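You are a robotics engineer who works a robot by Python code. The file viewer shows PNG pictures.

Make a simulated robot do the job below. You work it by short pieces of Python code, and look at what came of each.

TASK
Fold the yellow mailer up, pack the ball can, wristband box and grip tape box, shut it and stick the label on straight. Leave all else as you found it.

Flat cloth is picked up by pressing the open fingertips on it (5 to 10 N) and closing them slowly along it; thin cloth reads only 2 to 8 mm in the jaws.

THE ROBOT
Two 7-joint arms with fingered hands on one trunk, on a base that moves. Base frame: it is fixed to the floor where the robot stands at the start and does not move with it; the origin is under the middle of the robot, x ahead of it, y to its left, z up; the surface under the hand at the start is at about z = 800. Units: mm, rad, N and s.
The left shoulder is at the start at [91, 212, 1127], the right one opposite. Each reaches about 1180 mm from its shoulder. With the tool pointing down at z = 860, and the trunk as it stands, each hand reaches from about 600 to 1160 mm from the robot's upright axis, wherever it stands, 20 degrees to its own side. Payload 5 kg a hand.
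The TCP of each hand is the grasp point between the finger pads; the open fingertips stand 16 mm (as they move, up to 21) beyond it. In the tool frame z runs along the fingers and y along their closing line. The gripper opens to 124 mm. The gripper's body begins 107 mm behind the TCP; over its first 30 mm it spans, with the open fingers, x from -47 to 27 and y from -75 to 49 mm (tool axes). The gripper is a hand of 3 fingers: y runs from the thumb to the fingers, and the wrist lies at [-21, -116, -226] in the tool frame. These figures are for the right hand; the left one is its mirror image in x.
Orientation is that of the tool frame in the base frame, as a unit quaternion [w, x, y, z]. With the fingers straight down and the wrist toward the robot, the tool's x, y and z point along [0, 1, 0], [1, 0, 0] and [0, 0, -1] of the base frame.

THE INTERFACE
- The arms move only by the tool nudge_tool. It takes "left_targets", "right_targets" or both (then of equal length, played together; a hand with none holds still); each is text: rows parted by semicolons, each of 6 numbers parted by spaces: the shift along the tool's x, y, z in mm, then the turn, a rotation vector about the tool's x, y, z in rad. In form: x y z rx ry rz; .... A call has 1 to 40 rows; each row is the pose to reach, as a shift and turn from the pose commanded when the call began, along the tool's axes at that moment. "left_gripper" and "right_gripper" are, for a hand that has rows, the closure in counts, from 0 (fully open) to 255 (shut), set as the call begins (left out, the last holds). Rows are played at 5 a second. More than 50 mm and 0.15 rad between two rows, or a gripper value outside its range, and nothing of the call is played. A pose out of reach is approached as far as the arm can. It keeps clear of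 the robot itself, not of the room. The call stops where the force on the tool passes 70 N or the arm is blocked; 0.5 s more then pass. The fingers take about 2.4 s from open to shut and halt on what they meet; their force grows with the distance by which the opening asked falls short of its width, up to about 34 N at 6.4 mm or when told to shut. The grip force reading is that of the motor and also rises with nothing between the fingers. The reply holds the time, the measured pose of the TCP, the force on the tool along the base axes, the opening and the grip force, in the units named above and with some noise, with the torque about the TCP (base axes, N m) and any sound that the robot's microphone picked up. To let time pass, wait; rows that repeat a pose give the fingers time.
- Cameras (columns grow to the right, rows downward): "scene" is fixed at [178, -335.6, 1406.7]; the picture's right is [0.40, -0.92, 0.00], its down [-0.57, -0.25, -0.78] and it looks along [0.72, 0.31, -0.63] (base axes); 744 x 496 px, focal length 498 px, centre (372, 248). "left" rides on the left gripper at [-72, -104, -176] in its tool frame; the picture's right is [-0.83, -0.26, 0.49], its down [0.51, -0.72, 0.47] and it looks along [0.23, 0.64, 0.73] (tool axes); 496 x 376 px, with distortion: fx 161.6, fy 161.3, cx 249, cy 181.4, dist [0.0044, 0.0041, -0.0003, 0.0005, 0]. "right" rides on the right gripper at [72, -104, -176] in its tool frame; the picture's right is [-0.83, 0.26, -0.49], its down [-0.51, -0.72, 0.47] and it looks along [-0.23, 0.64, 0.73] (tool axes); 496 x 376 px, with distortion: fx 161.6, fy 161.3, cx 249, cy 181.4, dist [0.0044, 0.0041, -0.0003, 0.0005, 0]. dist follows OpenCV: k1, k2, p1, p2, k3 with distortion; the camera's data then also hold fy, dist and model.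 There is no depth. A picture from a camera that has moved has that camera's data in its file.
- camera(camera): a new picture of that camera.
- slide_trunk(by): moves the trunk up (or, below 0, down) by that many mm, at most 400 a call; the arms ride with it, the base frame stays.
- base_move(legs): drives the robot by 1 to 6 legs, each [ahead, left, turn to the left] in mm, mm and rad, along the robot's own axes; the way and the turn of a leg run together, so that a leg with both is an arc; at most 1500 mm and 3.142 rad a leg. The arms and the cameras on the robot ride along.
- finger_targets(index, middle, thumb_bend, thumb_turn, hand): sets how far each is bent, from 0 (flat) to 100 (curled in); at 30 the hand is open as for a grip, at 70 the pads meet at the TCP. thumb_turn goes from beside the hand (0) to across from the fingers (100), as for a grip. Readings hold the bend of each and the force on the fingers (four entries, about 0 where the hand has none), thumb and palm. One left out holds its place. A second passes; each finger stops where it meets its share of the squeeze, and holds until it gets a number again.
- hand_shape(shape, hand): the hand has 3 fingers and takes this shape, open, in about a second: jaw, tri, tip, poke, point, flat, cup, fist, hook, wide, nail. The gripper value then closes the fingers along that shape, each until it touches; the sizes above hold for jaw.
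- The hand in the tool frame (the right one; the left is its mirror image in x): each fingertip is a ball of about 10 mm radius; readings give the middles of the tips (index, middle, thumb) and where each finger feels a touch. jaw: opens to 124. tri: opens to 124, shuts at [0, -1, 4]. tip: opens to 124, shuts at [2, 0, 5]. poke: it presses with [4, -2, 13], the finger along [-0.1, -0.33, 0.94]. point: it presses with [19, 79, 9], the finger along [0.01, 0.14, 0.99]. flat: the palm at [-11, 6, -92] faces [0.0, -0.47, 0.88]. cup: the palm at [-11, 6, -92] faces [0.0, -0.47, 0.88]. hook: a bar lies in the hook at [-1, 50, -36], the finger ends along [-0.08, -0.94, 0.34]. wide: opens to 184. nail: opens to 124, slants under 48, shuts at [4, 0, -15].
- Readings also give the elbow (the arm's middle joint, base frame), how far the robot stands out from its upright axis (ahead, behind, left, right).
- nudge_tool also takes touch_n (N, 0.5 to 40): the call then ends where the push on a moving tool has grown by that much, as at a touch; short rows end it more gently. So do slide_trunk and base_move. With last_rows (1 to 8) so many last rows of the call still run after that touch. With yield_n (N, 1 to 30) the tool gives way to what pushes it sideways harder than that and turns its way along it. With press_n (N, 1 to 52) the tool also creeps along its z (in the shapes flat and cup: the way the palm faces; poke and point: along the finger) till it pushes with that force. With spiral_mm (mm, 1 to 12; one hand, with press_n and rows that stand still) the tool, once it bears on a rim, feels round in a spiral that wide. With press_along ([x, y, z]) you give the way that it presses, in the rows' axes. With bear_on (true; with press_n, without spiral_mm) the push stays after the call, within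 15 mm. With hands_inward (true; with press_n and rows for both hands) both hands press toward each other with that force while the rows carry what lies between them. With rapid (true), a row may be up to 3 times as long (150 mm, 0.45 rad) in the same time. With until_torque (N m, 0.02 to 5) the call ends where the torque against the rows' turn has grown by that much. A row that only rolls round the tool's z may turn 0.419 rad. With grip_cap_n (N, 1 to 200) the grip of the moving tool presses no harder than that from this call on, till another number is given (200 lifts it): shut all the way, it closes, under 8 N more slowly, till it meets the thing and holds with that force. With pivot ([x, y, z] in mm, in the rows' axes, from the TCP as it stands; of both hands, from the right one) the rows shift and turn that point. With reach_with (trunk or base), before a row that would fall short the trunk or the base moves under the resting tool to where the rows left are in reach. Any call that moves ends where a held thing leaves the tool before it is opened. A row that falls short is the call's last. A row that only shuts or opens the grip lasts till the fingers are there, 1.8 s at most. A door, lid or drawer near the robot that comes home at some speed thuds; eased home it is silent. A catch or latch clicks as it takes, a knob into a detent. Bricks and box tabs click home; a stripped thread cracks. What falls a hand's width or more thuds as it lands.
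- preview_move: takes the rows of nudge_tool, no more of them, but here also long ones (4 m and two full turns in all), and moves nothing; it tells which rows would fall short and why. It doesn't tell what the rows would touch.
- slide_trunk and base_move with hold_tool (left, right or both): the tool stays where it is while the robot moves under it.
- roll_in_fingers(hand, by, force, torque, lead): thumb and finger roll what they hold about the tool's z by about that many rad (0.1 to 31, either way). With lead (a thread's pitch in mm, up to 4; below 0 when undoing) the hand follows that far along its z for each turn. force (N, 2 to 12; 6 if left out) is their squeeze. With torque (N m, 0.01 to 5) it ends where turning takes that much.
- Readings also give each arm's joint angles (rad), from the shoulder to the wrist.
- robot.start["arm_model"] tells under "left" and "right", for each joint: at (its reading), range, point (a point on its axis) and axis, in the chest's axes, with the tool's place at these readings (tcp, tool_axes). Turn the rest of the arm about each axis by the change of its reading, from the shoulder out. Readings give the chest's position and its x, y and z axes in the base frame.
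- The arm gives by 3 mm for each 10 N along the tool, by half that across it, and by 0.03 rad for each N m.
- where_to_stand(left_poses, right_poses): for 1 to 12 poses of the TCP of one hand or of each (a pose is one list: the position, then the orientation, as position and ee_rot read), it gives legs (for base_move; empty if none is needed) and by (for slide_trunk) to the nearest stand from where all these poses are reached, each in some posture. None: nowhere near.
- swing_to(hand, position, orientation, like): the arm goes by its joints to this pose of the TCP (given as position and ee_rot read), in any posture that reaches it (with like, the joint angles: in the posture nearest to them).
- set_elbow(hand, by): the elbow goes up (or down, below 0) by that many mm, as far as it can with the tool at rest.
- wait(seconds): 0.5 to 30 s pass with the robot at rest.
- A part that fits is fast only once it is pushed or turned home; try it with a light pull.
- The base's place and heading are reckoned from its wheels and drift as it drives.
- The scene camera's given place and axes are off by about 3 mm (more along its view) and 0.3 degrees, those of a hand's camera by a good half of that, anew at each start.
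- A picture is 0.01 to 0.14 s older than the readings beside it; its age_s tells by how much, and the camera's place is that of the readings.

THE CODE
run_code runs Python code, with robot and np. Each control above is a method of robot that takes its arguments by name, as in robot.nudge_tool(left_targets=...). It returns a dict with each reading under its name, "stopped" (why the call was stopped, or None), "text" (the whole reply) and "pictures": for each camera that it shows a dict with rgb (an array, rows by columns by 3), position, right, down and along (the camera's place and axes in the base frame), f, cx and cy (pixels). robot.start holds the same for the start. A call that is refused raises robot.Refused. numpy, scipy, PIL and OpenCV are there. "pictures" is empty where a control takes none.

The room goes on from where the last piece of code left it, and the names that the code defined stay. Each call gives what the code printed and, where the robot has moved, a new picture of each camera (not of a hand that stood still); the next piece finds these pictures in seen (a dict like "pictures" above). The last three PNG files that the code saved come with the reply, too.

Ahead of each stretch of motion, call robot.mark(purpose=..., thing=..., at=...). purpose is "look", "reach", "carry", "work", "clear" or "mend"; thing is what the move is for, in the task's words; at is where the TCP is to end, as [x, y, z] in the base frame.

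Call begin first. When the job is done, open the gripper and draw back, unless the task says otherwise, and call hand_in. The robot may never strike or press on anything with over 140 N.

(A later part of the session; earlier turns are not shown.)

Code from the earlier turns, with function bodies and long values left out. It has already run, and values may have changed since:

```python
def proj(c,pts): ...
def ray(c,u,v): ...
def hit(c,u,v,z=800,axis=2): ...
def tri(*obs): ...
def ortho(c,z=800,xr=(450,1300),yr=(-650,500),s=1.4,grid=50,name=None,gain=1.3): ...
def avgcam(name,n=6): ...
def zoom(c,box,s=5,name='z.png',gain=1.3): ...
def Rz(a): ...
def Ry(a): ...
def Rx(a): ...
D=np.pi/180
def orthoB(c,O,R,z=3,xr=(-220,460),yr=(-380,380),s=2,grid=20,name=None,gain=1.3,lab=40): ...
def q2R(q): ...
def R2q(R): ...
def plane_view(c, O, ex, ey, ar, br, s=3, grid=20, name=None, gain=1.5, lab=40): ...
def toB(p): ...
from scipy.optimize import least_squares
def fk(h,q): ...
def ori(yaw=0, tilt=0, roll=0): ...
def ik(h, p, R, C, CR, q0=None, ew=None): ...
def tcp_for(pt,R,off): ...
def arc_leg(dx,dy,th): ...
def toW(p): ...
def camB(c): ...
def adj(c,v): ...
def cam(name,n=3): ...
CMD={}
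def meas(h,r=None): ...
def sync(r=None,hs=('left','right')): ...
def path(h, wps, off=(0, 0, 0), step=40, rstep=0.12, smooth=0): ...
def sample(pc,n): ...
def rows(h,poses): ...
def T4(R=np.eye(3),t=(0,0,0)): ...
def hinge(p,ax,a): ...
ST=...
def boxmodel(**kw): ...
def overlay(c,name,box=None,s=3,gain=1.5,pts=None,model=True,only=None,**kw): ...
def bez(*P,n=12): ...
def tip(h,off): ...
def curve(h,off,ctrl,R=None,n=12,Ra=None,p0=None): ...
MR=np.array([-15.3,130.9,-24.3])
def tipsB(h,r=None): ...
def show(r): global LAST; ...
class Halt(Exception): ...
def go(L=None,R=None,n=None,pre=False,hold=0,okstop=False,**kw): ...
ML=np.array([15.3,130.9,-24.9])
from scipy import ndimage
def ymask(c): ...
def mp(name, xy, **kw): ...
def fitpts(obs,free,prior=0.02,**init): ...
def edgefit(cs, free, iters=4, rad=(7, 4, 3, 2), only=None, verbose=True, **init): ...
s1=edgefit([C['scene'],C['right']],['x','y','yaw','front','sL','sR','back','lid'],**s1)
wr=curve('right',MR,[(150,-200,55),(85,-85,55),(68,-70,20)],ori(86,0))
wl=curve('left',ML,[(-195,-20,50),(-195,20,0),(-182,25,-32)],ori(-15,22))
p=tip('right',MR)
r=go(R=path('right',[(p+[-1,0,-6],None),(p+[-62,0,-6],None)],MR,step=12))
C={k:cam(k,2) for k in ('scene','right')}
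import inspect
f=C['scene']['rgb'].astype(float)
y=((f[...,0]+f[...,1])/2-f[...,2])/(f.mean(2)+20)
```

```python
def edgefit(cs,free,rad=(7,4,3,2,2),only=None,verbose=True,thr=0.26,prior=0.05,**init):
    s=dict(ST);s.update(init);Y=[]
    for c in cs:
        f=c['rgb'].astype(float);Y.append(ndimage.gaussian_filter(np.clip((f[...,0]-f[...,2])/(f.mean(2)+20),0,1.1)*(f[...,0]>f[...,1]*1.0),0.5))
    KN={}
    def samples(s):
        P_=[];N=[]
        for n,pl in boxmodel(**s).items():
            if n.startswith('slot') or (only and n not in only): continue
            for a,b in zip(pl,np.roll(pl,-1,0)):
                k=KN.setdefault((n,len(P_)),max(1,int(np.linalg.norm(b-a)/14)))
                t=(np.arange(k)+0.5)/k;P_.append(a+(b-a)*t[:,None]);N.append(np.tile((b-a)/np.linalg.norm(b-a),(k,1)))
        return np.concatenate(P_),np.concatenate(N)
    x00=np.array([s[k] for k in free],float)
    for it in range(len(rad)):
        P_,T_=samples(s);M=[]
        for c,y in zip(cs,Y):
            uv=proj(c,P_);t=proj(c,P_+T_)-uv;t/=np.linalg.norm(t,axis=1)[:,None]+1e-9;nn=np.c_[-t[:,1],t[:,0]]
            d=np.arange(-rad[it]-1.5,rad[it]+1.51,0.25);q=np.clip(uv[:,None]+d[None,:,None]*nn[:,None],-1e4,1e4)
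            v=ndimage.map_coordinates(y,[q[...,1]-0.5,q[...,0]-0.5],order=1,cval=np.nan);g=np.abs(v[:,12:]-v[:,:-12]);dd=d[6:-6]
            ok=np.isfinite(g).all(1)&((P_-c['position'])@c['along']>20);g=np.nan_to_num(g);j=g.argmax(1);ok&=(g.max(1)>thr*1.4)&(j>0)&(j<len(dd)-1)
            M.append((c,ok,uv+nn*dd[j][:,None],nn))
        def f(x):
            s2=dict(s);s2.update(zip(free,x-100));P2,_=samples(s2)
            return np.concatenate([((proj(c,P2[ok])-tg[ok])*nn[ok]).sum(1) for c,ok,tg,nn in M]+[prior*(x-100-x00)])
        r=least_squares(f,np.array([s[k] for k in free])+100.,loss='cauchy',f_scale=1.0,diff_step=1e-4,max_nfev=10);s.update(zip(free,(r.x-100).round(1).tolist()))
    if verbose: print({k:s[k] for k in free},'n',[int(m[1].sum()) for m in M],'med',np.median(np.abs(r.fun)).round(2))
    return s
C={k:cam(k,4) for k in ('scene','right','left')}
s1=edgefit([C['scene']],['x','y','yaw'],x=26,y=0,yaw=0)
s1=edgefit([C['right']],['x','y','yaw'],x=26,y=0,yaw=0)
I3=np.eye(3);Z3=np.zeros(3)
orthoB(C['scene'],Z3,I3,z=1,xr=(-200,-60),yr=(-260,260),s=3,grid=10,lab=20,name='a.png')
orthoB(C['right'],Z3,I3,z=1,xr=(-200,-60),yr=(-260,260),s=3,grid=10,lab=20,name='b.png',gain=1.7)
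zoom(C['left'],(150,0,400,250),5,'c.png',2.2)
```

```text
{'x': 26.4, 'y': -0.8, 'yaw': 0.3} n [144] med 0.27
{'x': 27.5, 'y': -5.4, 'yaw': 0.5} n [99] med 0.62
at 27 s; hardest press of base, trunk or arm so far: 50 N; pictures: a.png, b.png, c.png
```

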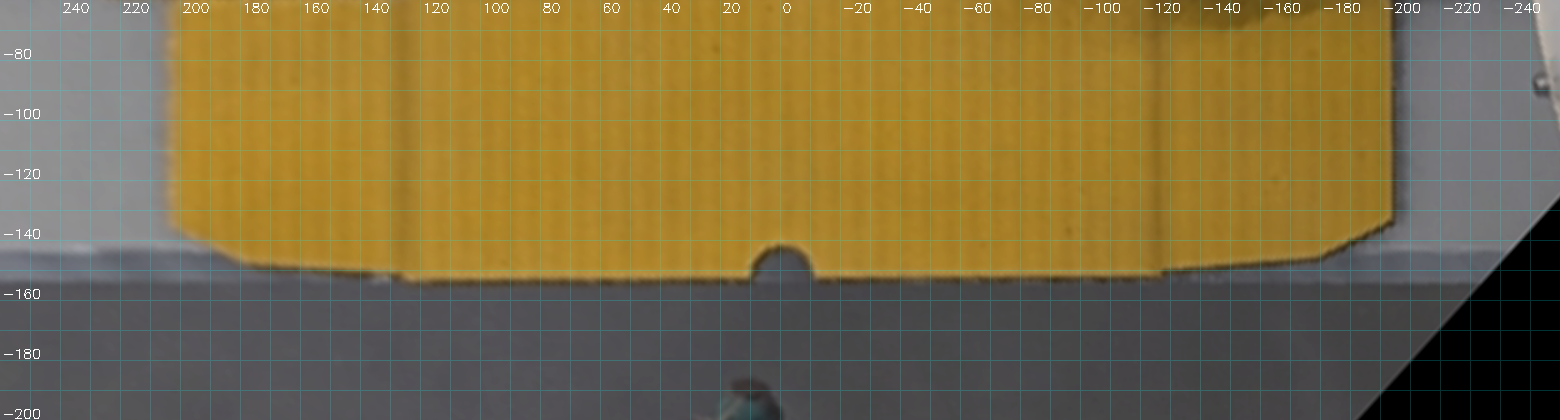

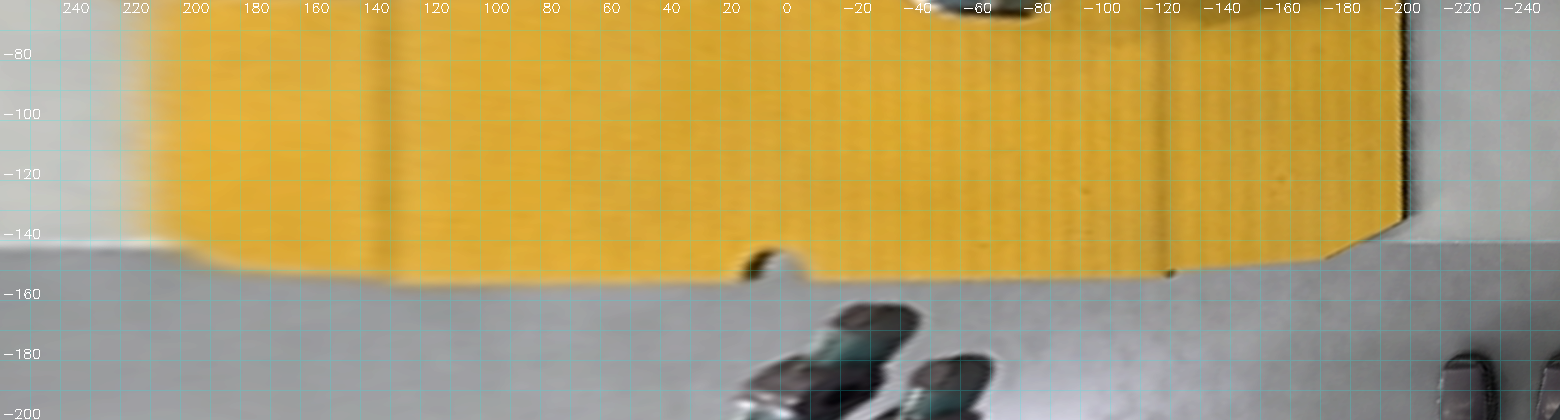

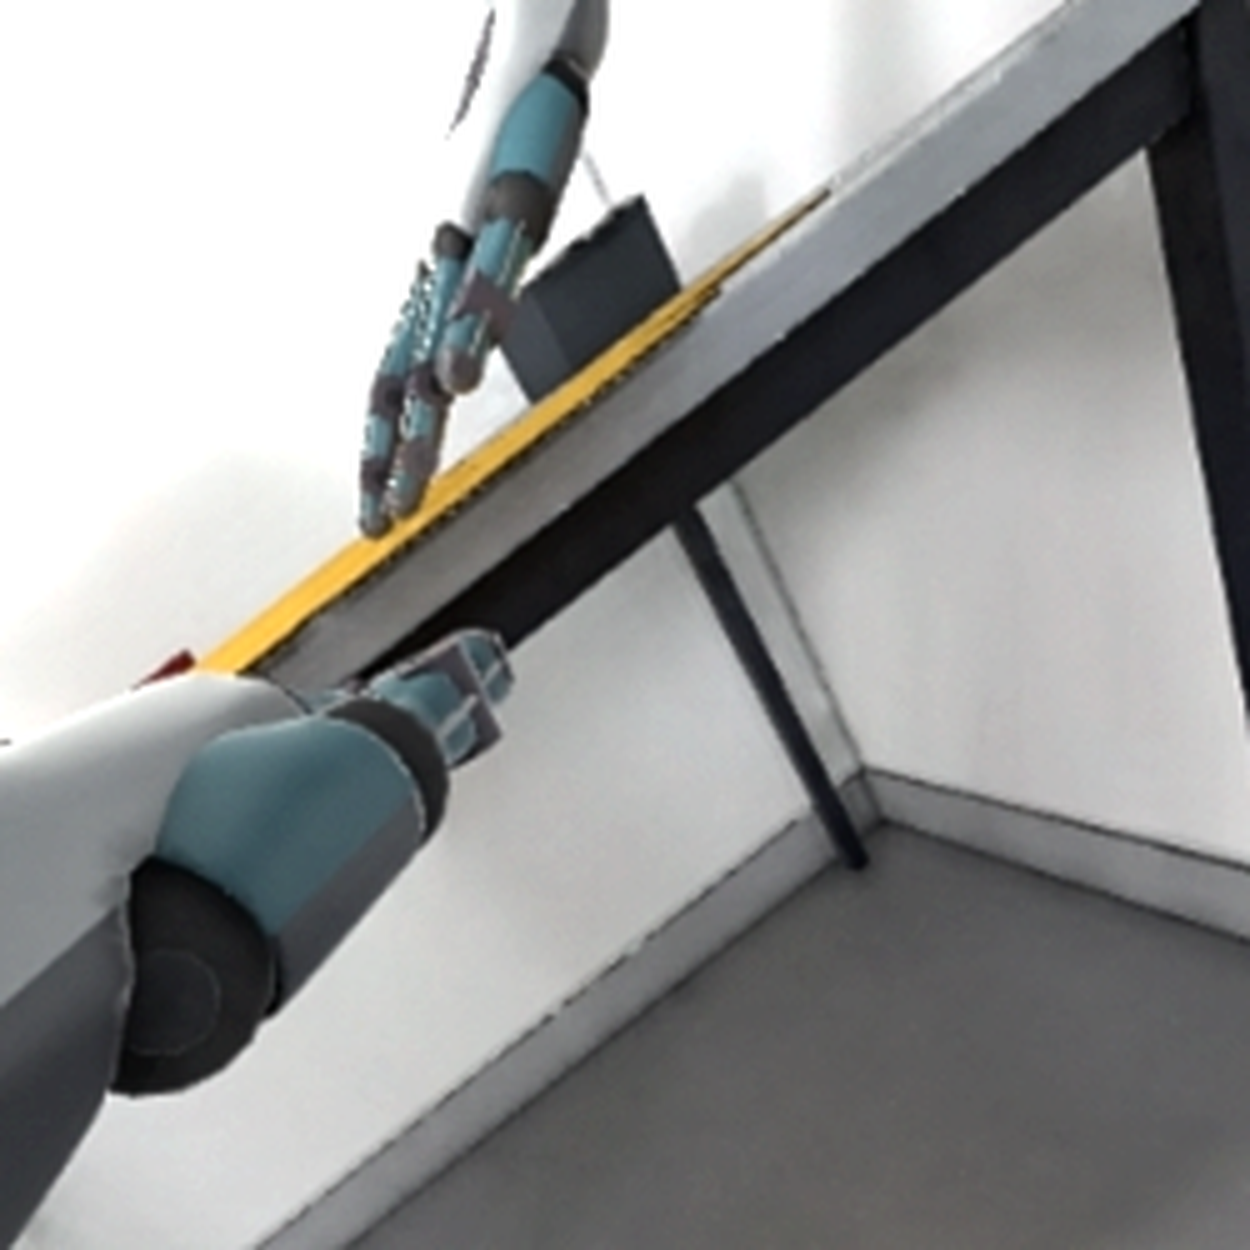

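```python
p=tip('right',MR)
wr=curve('right',MR,[(4,-70,26),(30,-66,26),(54,-62,26),(54,-62,12)],ori(92,0))+[((54,-62,-5),None)]
wl=curve('left',ML,[(-160,32,-30),(-157,35,-18)],ori(-15,22),n=5)
robot.mark(purpose='reach',thing='yellow mailer',at=toW(np.array(wr[-1][0])-ori(92)@MR).tolist())
r=go(path('left',wl,ML,step=10),path('right',wr,MR,step=12))
def fw(th,rr,cx=-54.6,y=35,o=12): 
    t=th*D;return (cx-rr*np.cos(t)-o*np.sin(t),y,1+rr*np.sin(t)-o*np.cos(t))
w=[((-155,35,-10),None),((-154.5,35,4),None)]+[(fw(t,q),None) for t,q in ((15,94),(25,86),(40,79),(55,75),(70,73),(85,72),(100,72),(115,72))]
robot.mark(purpose='work',thing='yellow mailer',at=toW(np.array(w[-1][0])-CMD['left'][1]@ML).tolist())
r=go(path('left',w,ML,step=11))
```

```text
t=29.1 stop=None
 left: B[-272.6   49.6  -90.6] F[-0.3 -0.5  0.9] gap 0.0 g 0.1 elb[-558.  548.  101.] ff[0.0, 0.0, 0.0, 0.0, 0.0, 0.0] tips[[-183, 9, -25], [-161, 34, -18], [-246, -12, -11]]
 right: B[  42.9 -192.7  -24.4] F[-0.7 -4.2  9.9] gap 0.1 g 0.0 elb[-365. -377.  140.] ff[2.9, 7.9, 0.0, 0.0, 0.0, 0.1] tips[[23, -75, 11], [52, -57, 11], [-10, -128, 35]]
   right_touch [[16.5, 119.8, -23.5], [-14.4, 135.9, -22.8], None]
  off by left [-3.4  0.3 -0.5]
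  off by right [-0.4  0.6  4.9]
t=32.8 stop=None
 left: B[-1.503e+02  5.030e+01  1.000e-01] F[-3.1 -0.3 -0.5] gap 0.0 g 0.1 elb[-466.  544.  127.] ff[0.0, 2.3, 0.0, 0.1, 0.0, 0.0] tips[[-61, 9, 66], [-38, 35, 76], [-124, -11, 80]]
 right: B[  44.9 -188.4  -20.9] F[ 1.2  5.4 14.2] gap 0.1 g 0.0 elb[-367. -373.  137.] ff[0.0, 14.4, 0.1, 0.1, 0.1, 0.0] tips[[24, -71, 13], [55, -58, 10], [-8, -124, 39]]
   left_touch [None, [21.7, 144.4, -26.2], None]
   right_touch [None, [-14.2, 130.8, -18.5], None]
  off by left [-3.   1.1  0.9]
at 33 s; hardest press of base, trunk or arm so far: 50 N; pictures: scene, right, left
```

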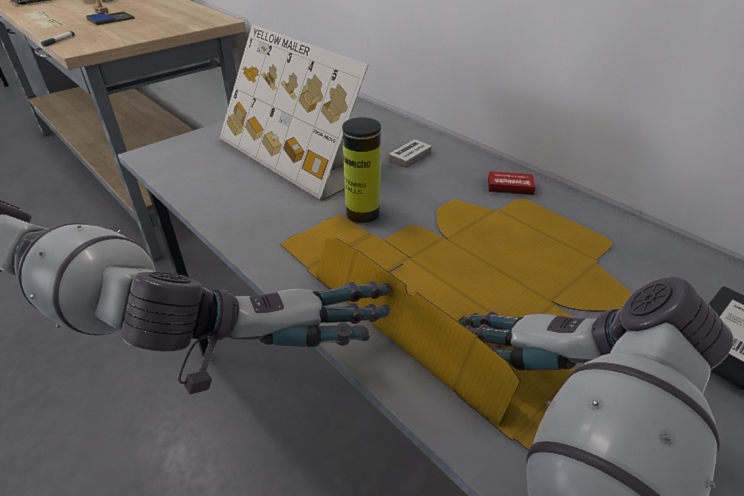

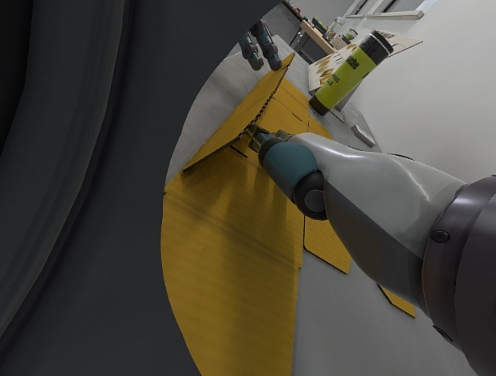

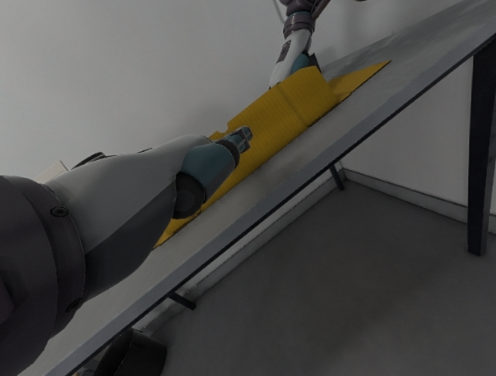

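```python
C={k:cam(k,2) for k in ('scene','right','left')}
s1=edgefit([C['scene'],C['left'],C['right']],['x','y','yaw','front'],x=27,y=0,yaw=0,front=112)
overlay(C['scene'],'a.png',(200,150,644,496),2.6,**s1)
w=curve('left',ML,[(-85,35,72),(-110,35,85),(-105,30,130)],ori(-15,10))
robot.mark(purpose='clear',thing='yellow mailer',at=toW(w[-1][0]-w[-1][1]@ML).tolist())
r=go(path('left',w,ML,step=20))
C={k:cam(k,2) for k in ('scene','right','left')}
best=None
for a in (60,70,80,90): s2=edgefit([C['scene'],C['left'],C['right']],['front'],**{**s1,'front':a})
```

```text
{'x': 28.9, 'y': 1.3, 'yaw': -0.5, 'front': 111.5} n [149, 119, 127] med 0.48
t=34.7 stop=None
 left: B[-233.8   47.2   82.1] F[-0.8 -0.5 -0.6] gap 0.0 g 0.1 elb[-437.  516.  124.] ff[0.0, 0.1, 0.0, 0.0, 0.1, 0.0] tips[[-133, 3, 128], [-110, 28, 128], [-193, -18, 152]]
 right: B[  45.  -187.9  -20.4] F[ 0.4  5.2 14.9] gap 0.1 g 0.0 elb[-363. -372.  136.] ff[0.0, 15.4, 0.0, 0.1, 0.1, 0.0] tips[[24, -71, 14], [55, -57, 9], [-8, -124, 40]]
   right_touch [None, [-15.9, 128.8, -17.6], None]
  off by left [-4.5 -0.3 -0.6]
{'front': 59.7} n [124, 148, 51] med 0.5
{'front': 63.3} n [120, 144, 54] med 0.5
{'front': 80.6} n [111, 140, 45] med 0.5
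{'front': 99.6} n [115, 140, 42] med 0.5
at 35 s; hardest press of base, trunk or arm so far: 50 N; pictures: scene, left, a.png
```

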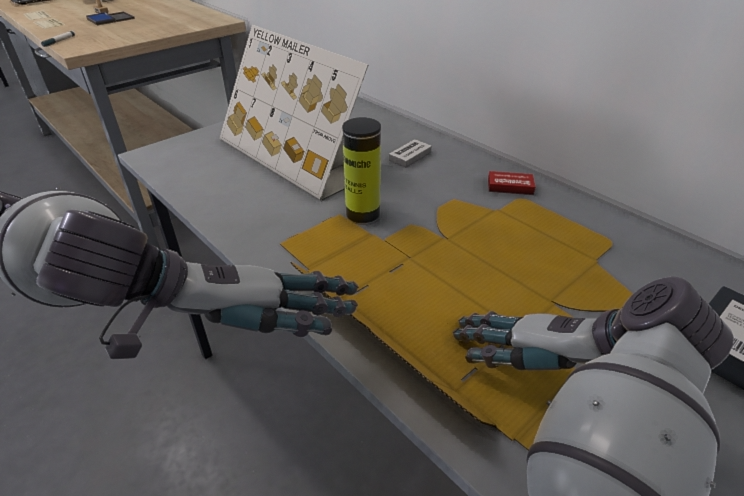

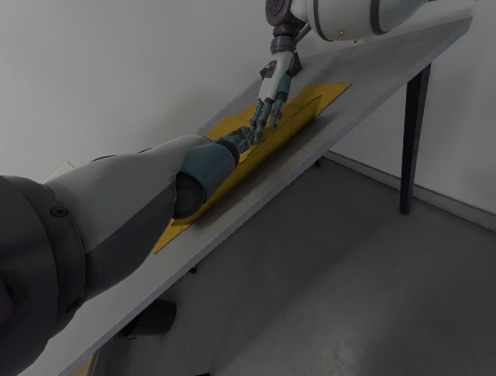

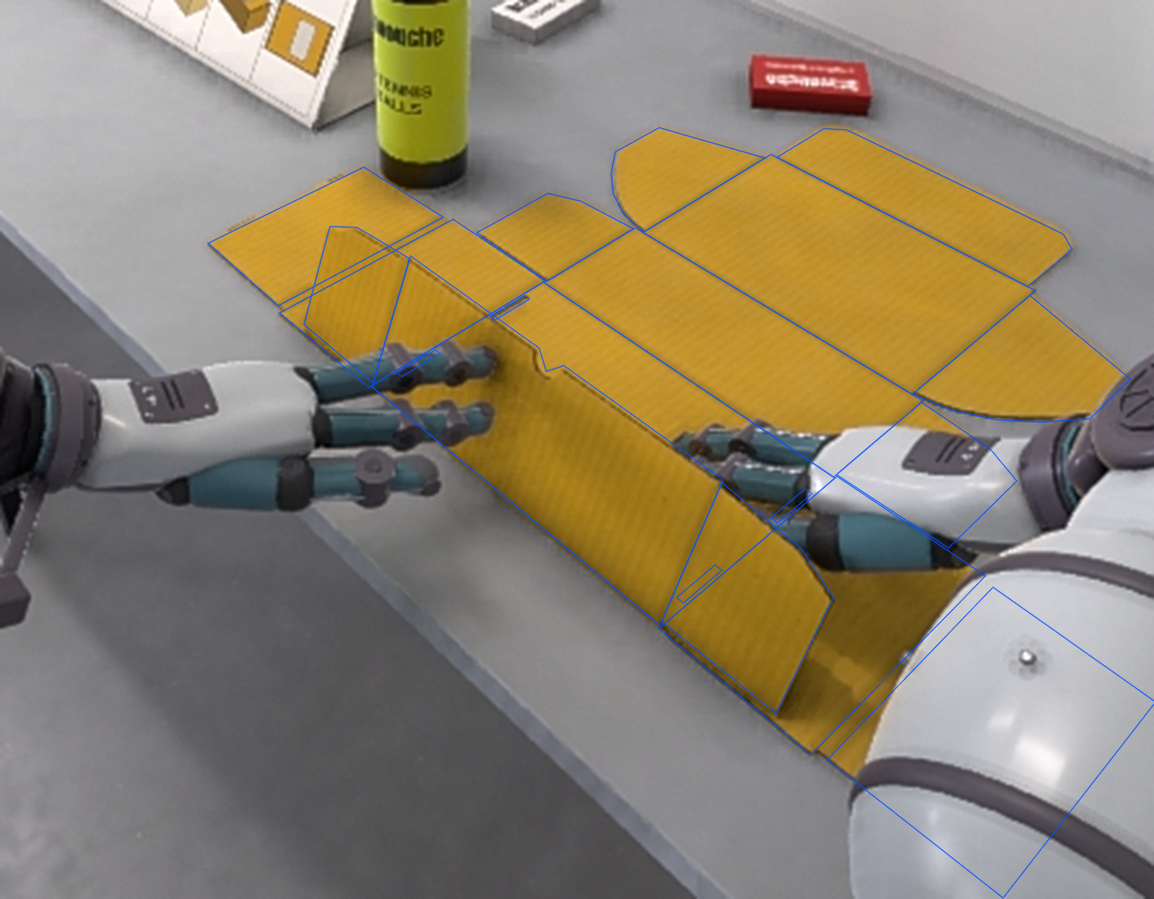

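```python
for a in (40,45,50,55,60): s2=edgefit([C['scene'],C['left'],C['right']],['front'],only=['front','eFL','eFR'],**{**s1,'front':a})
s2=edgefit([C['scene'],C['left'],C['right']],['front'],only=['front','eFL','eFR'],**{**s1,'front':52})
overlay(C['scene'],'a.png',(200,150,644,496),2.6,**s2);overlay(C['right'],'b.png',(100,0,400,300),4,**s2);overlay(C['left'],'c.png',(120,30,400,290),4,gain=2,**s2)
```

```text
{'front': 34.5} n [7, 89, 4] med 0.48
{'front': 51.3} n [23, 34, 10] med 0.75
{'front': 51.7} n [30, 31, 12] med 0.75
{'front': 51.8} n [29, 30, 12] med 0.75
{'front': 59.7} n [15, 35, 11] med 0.75
{'front': 51.7} n [30, 31, 12] med 0.75
at 35 s; hardest press of base, trunk or arm so far: 50 N; pictures: a.png, b.png, c.png
```

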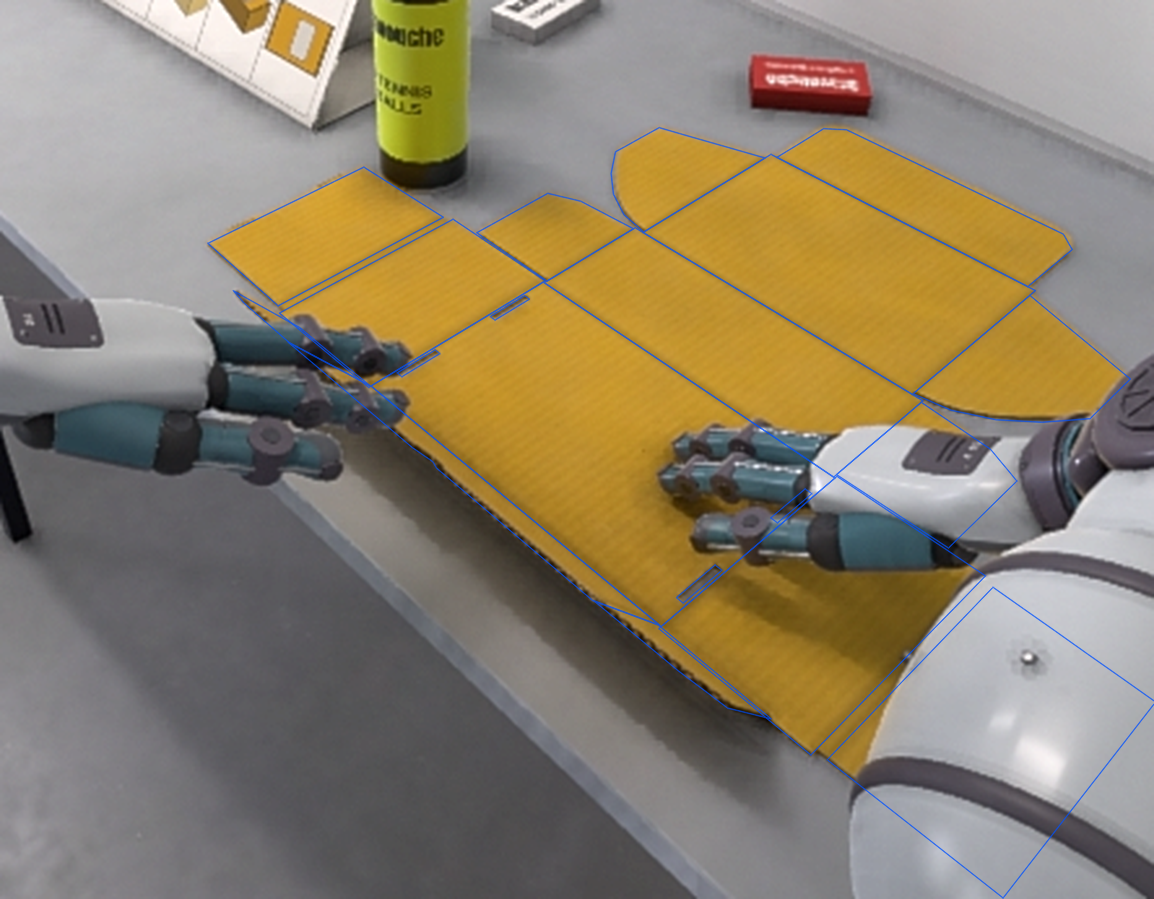

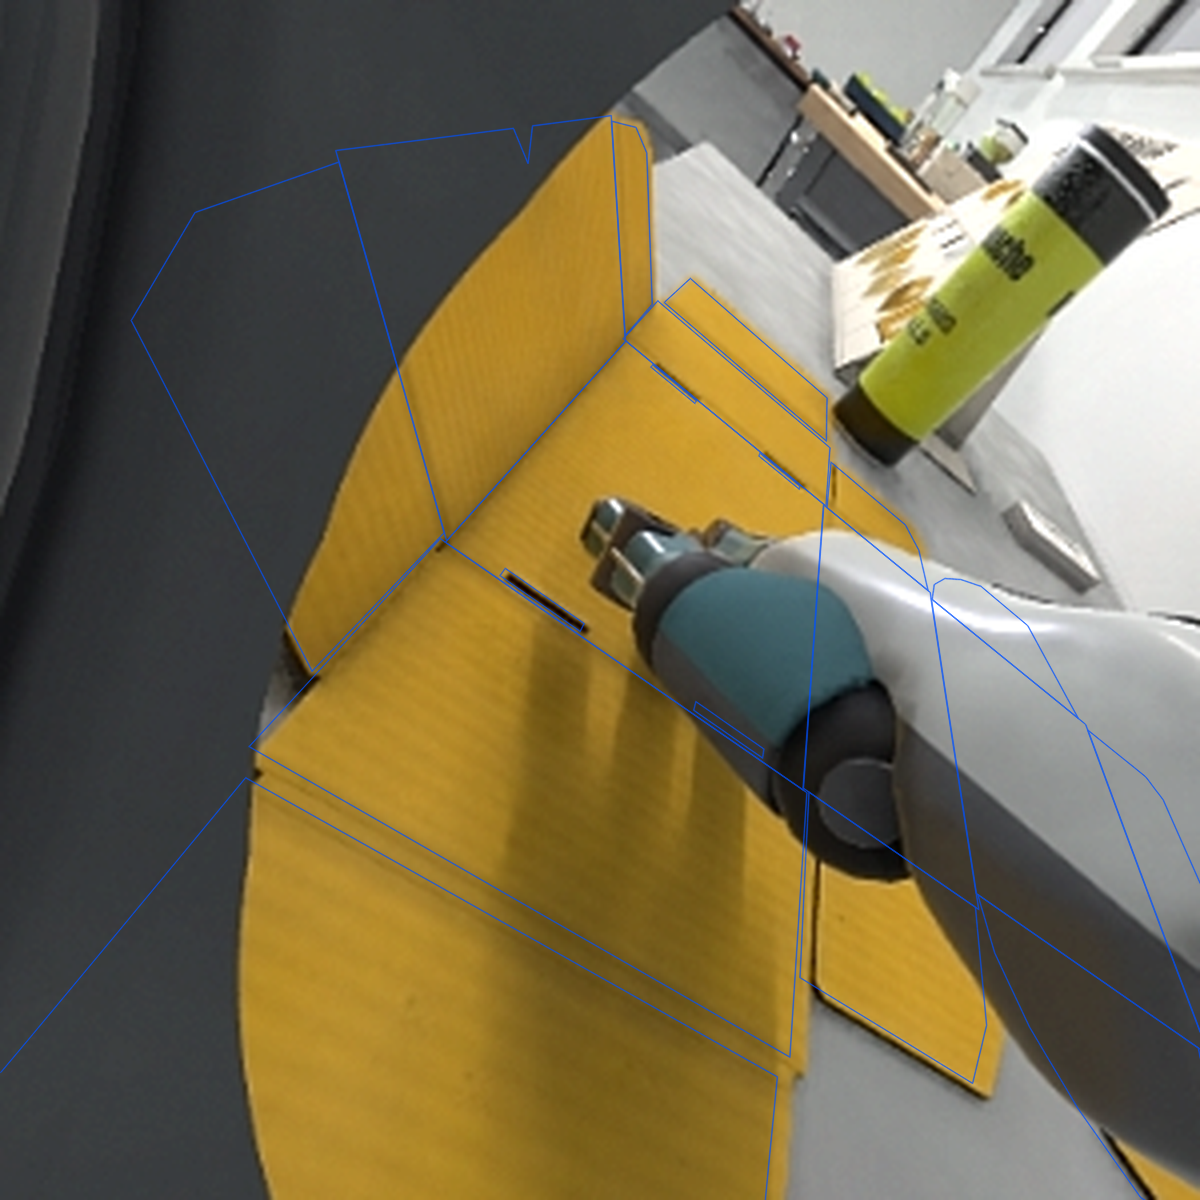

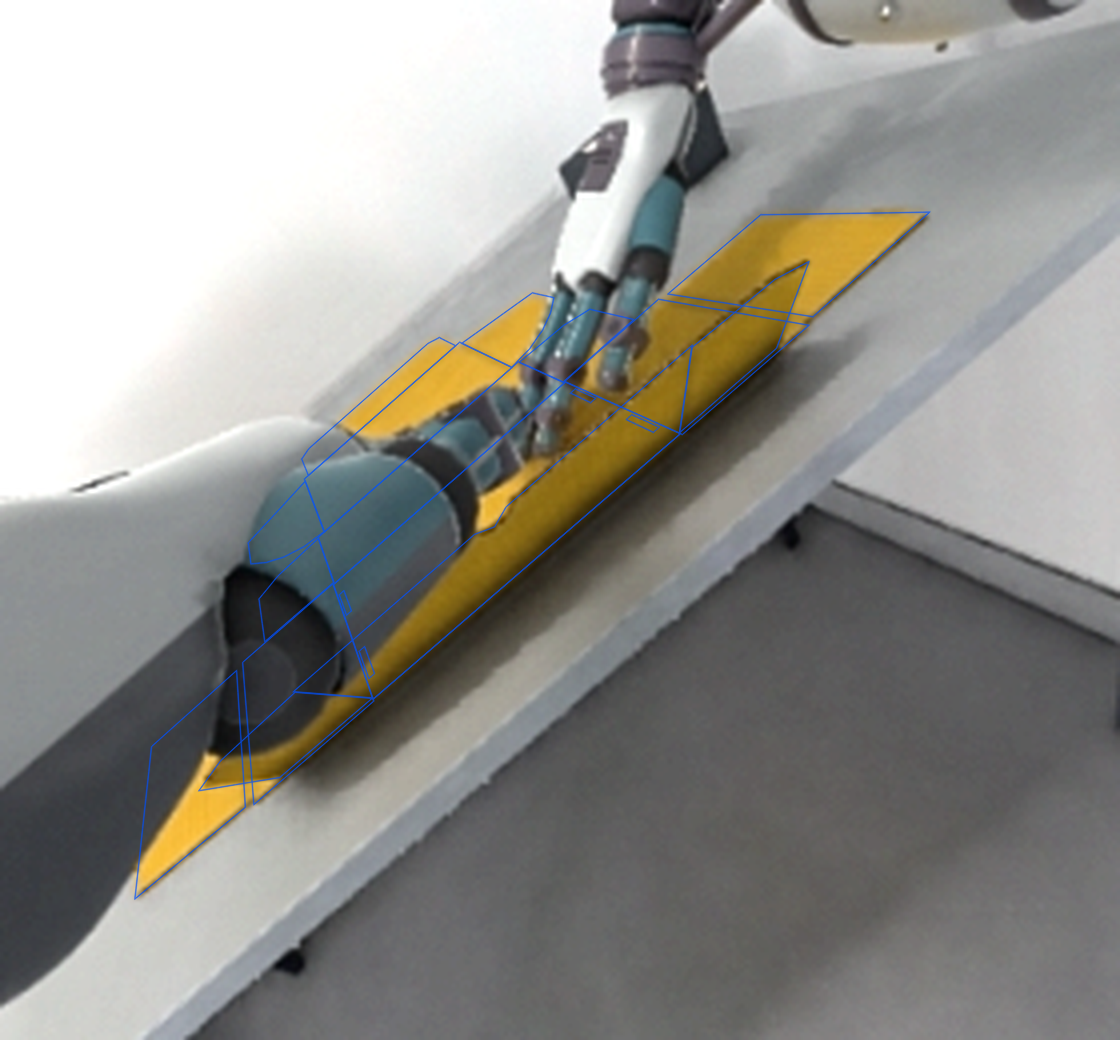

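```python
robot.mark(purpose='reach',thing='yellow mailer',at=toW([-96,-15,58]).tolist())
# hand is above and behind the wall; the jaw shape is taken here
print(tipsB('left').round(), meas('left')[0])
Rp=ori(-0.5,38);cr=np.array([28.9-81,-15,1.]);u=np.array([-np.cos(52*D),0,np.sin(52*D)])
pt=cr+u*72;print(pt)
w=curve('left',Z3,[pt+u*75+[-10,10,0],pt+u*50,pt],Rp)
for p,R in w[::2]:
    print(p.round(),[(p+R@np.array(o)).round().tolist() for o in ((0,71,4),(0,-72,2))])
go(path('left',w,step=20),pre=True)
```

```text
[[-133.    3.  128.]
 [-110.   28.  128.]
 [-193.  -18.  152.]] [-233.80657562   47.2128451    82.1       ]
[-96.42762622 -15.          57.73677426]
[-211.   35.   90.] [[-143.0, 19.0, 103.0], [-279.0, 51.0, 71.0]]
[-181.   16.   99.] [[-114.0, 4.0, 119.0], [-246.0, 27.0, 72.0]]
[-156.    2.  100.] [[-91.0, -7.0, 126.0], [-220.0, 10.0, 68.0]]
[-136.   -7.   94.] [[-72.0, -14.0, 125.0], [-198.0, -1.0, 58.0]]
[-119.  -13.   83.] [[-57.0, -17.0, 118.0], [-179.0, -9.0, 43.0]]
[-104.  -15.   67.] [[-44.0, -17.0, 106.0], [-161.0, -13.0, 23.0]]
9 every row is in reach
at 35 s; hardest press of base, trunk or arm so far: 50 N; pictures: scene
```

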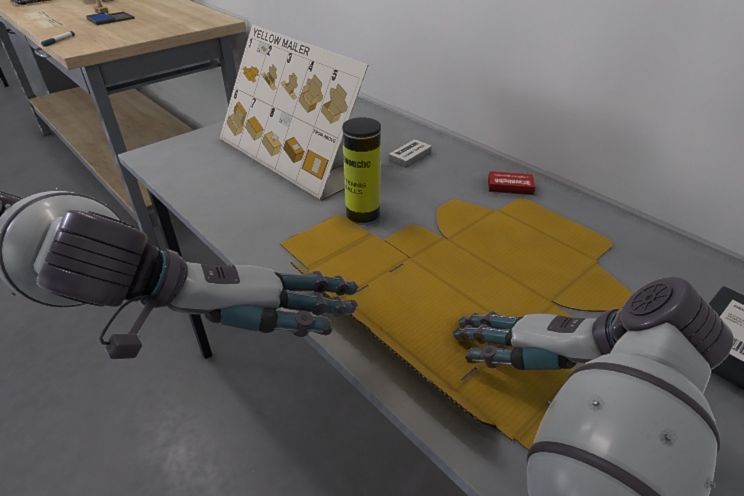

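```python
r=robot.hand_shape(shape='jaw',hand='left')
r=go(path('left',w,step=20),left_gripper=130)
r=go(path('left',[(pt,None)]),left_gripper=255,grip_cap_n=20)
print(r['left_fingertips'],r['left_bend'])
```

```text
t=38.0 stop=None
 left: B[-100.1  -17.3   57.5] F[-0.3 -0.6 -0.9] gap 60.8 g 0.0 elb[-416.  435.   87.] ff[0.1, 0.1, 0.0, 0.0, 0.1, 0.1] tips[[-65, -27, 78], [-65, -2, 79], [-130, -17, 28]]
 right: B[  45.2 -188.4  -20.7] F[ 0.9  5.2 15.6] gap 0.1 g 0.0 elb[-369. -373.  138.] ff[0.0, 14.5, 0.1, 0.0, 0.0, 0.1] tips[[24, -71, 14], [55, -58, 9], [-8, -125, 40]]
   right_touch [None, [-15.2, 130.4, -18.3], None]
  off by left [-3.7 -2.3 -0.2]
t=40.9 stop=None
 left: B[-99.8 -16.2  57.6] F[ 0.4 -1.2  1.1] gap 0.0 g 19.6 elb[-419.  435.   85.] ff[14.1, 4.0, 0.0, 0.0, 17.1, 0.0] tips[[-93, -23, 56], [-92, -1, 58], [-107, -16, 48]]
 right: B[  45.  -188.7  -20.6] F[ 0.9  5.  15.1] gap 0.1 g 0.1 elb[-369. -373.  138.] ff[0.0, 15.0, 0.1, 0.1, 0.0, 0.0] tips[[24, -72, 14], [55, -58, 9], [-8, -125, 40]]
   left_mean force [0.04, -0.24, 0.18]
   left_touch [[-6.8, -0.6, 4.7], [14.9, -2.6, 3.5], [1.5, -4.7, 2.3]]
   right_mean force [2.65, 3.61, 15.0]
   right_touch [None, [-15.3, 131.4, -16.8], None]
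  off by left [-3.4 -1.2 -0.1]
[[-6.2, 4.2, 5.3], [14.9, 5.9, 4.1], [0.5, -11.3, 3.1]] [70.0, 71.0, 68.0, 100.0]
at 41 s; hardest press of base, trunk or arm so far: 50 N; pictures: scene, left
```

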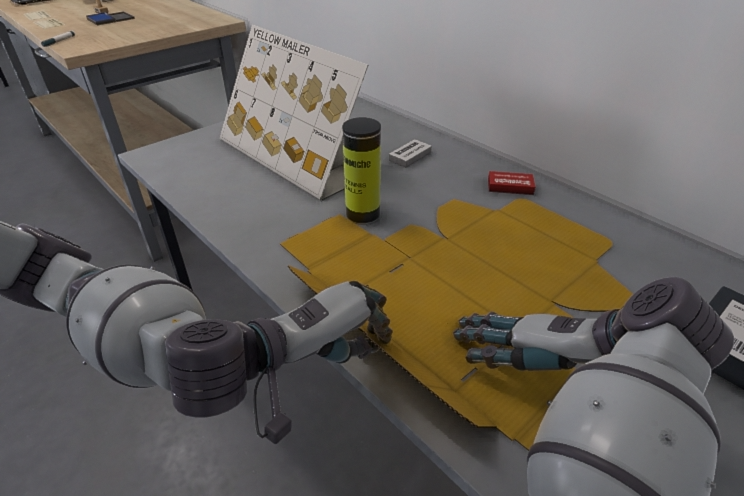

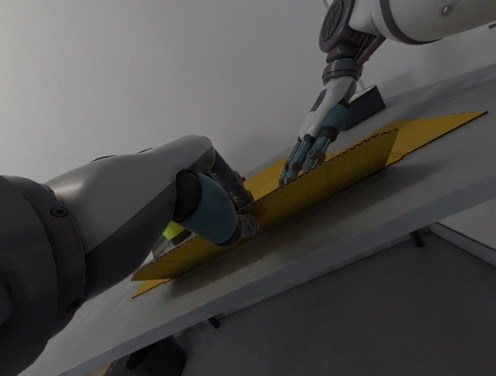

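```python
w=curve('right',MR,[(54,-64,40),(80,-130,58),(112,-205,55)],ori(86,0))
robot.mark(purpose='reach',thing='yellow mailer',at=toW(np.array([118,-212,14])-ori(86,-3)@MR).tolist())
r=go(R=path('right',w,MR,step=30))
r=robot.finger_targets(hand='right',thumb_turn=100,thumb_bend=0);show(r);print(r['right_fingertips'],r['right_bend'])
p0=CMD['left'][0]
w=curve('left',Z3,[p0+[-30,8,6],p0+[-60,15,20],p0+[-55,15,70],p0+[-43,15,144]],ori(-0.5,21))
robot.mark(purpose='carry',thing='yellow mailer',at=toW(w[-1][0]).tolist())
r=go(path('left',w,step=16));print(r['right_fingertips'],r['right_bend'])
```

```text
t=43.3 stop=None
 left: B[-99.7 -16.3  57.6] F[-1.4  0.8  3.1] gap 0.0 g 19.2 elb[-419.  435.   85.] ff[15.8, 3.5, 0.0, 0.1, 18.3, 0.1] tips[[-92, -23, 57], [-92, -2, 58], [-109, -15, 47]]
 right: B[  87.  -332.9   28.7] F[ 0.7 -0.   0.2] gap 0.1 g 0.1 elb[-334. -418.  198.] ff[0.1, 0.1, 0.0, 0.0, 0.0, 0.0] tips[[79, -212, 56], [111, -204, 50], [42, -260, 86]]
   left_touch [[-7.2, -2.5, 6.2], [15.4, -1.3, 4.0], [1.0, -5.2, 2.4]]
t=44.6 stop=None
 left: B[-99.6 -15.9  57.6] F[-1.3  1.2  3.8] gap 0.0 g 19.5 elb[-419.  435.   85.] ff[16.5, 3.3, 0.0, 0.0, 18.6, 0.1] tips[[-93, -24, 57], [-92, -1, 58], [-108, -16, 47]]
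 right: B[  86.9 -332.7   28.6] F[-0.1  0.5  0.2] gap 144.5 g 0.1 elb[-334. -418.  198.] ff[0.1, 0.0, 0.1, 0.1, 0.0, 0.1] tips[[79, -212, 56], [111, -204, 50], [-26, -331, 81]]
   left_mean force [-0.73, 0.95, 3.02]
   left_touch [[-8.1, -1.8, 6.1], [14.8, -1.6, 4.4], [-0.2, -4.6, 2.9]]
   right_mean force [-0.12, 0.07, 0.01]
[[16.6, 119.1, -29.2], [-14.9, 130.1, -23.3], [112.9, -6.7, -51.0]] [0.0, 0.0, 33.0, 22.0]
t=47.4 stop=None
 left: B[-142.3   -0.7  199.5] F[-0.5  0.6 -1.8] gap 0.0 g 20.0 elb[-351.  375.  106.] ff[13.1, 4.1, 0.0, 0.0, 17.2, 0.0] tips[[-137, -8, 196], [-134, 15, 199], [-154, -1, 192]]
 right: B[  87.1 -332.6   28.4] F[ 0.2 -0.4  0.2] gap 201.3 g 0.0 elb[-337. -415.  201.] ff[0.3, 0.1, 0.0, 0.0, 0.0, 0.1] tips[[79, -212, 56], [111, -204, 50], [77, -427, 39]]
   left_touch [[-7.9, -1.6, 6.0], [16.7, -1.6, 4.3], [0.1, -5.3, 3.3]]
   right_touch [[19.2, 127.9, -27.2], None, None]
  off by left [-2.8 -0.7 -2.2]
[[16.6, 119.1, -29.2], [-14.9, 130.1, -23.3], [3.5, -95.2, -9.0]] [0.0, 0.0, 2.0, 95.0]
at 47 s; hardest press of base, trunk or arm so far: 50 N; pictures: scene, right, left
```

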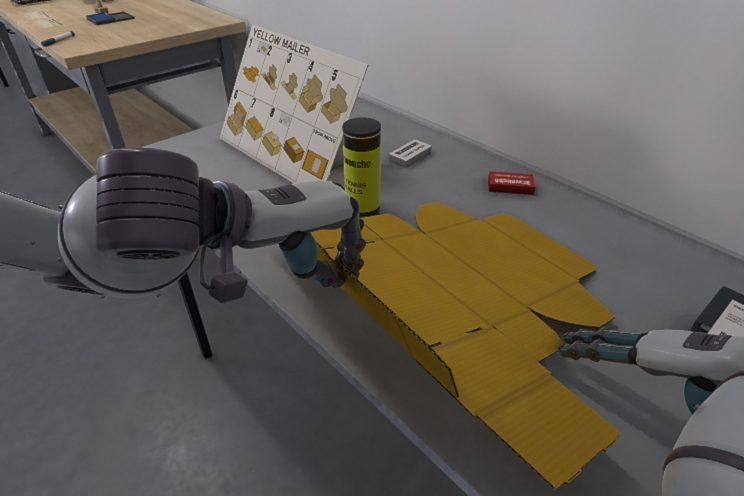

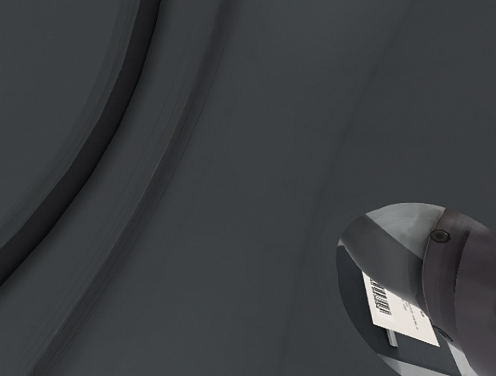

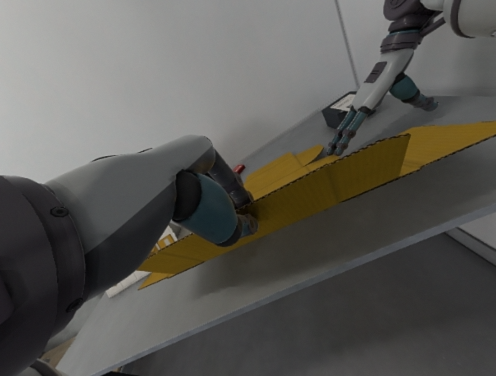

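```python
C={k:cam(k,2) for k in ('scene','left')};sc=C['scene']
obs=[(sc,'iR',(-76,-330),(555,488)),(sc,'iR',(76,-330),(620,434)),(sc,'dR',(301,-207),(615,316)),(sc,'dR',(246,-207),(599,328)),(sc,'tuck',(411,-106),(596,268)),(sc,'dL',(301,207),(433,203)),(sc,'dL',(246,207),(417,211)),(sc,'eBR',(85,-203),(538,361)),(sc,'slotR1',(43,-122.5),(474,330)),(sc,'slotR-1',(-43,-122.5),(435,344))]
s1=fitpts(obs,['x','y','z','yaw','pitch','roll','back','lid'],prior=0.1,x=-35,y=15,z=100,pitch=18,front=50)
s1=edgefit([sc,C['left']],['x','y','z','yaw','pitch','roll','front','back','lid','tuck','sL','sR','eBR'],prior=0.15,**s1)
overlay(sc,'a.png',(280,150,744,496),3,**s1);overlay(C['left'],'b.png',(120,30,496,320),3.5,gain=2,**s1)
m=boxmodel(**s1);print(m['eBR'].round(),m['back'].round(),m['iR'].round(),m['dR'].round())
```

```text
{'x': -43.3, 'y': 11.2, 'z': 101.0, 'yaw': -4.3, 'pitch': 19.2, 'roll': 0.6, 'back': 3.3, 'lid': 4.6} res [1.0, 1.7, 1.7, 0.7, 1.1, 3.6, 3.7, 1.0, 1.6, 3.1]
{'x': -42.9, 'y': 10.3, 'z': 100.6, 'yaw': -4.1, 'pitch': 18.3, 'roll': 1.0, 'front': 53.2, 'back': 2.7, 'lid': 4.0, 'tuck': 0.6, 'sL': -0.0, 'sR': -0.1, 'eBR': -2.2} n [124, 147] med 0.27
[[  27. -121.   74.]
 [  21. -198.   70.]
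 [  95. -203.   49.]
 [ 109. -179.   47.]
 [ 117. -128.   49.]] [[  24. -121.   75.]
 [  44.  130.   79.]
 [ 139.  124.   53.]
 [ 119. -128.   48.]] [[-136. -219.  123.]
 [-140. -314.  121.]
 [   4. -324.   73.]
 [  14. -229.   74.]] [[ 121. -120.   48.]
 [ 124. -145.   47.]
 [ 136. -170.   44.]
 [ 154. -192.   39.]
 [ 177. -213.   34.]
 [ 231. -217.   23.]
 [ 267. -131.   18.]]
at 47 s; hardest press of base, trunk or arm so far: 50 N; pictures: a.png, b.png
```

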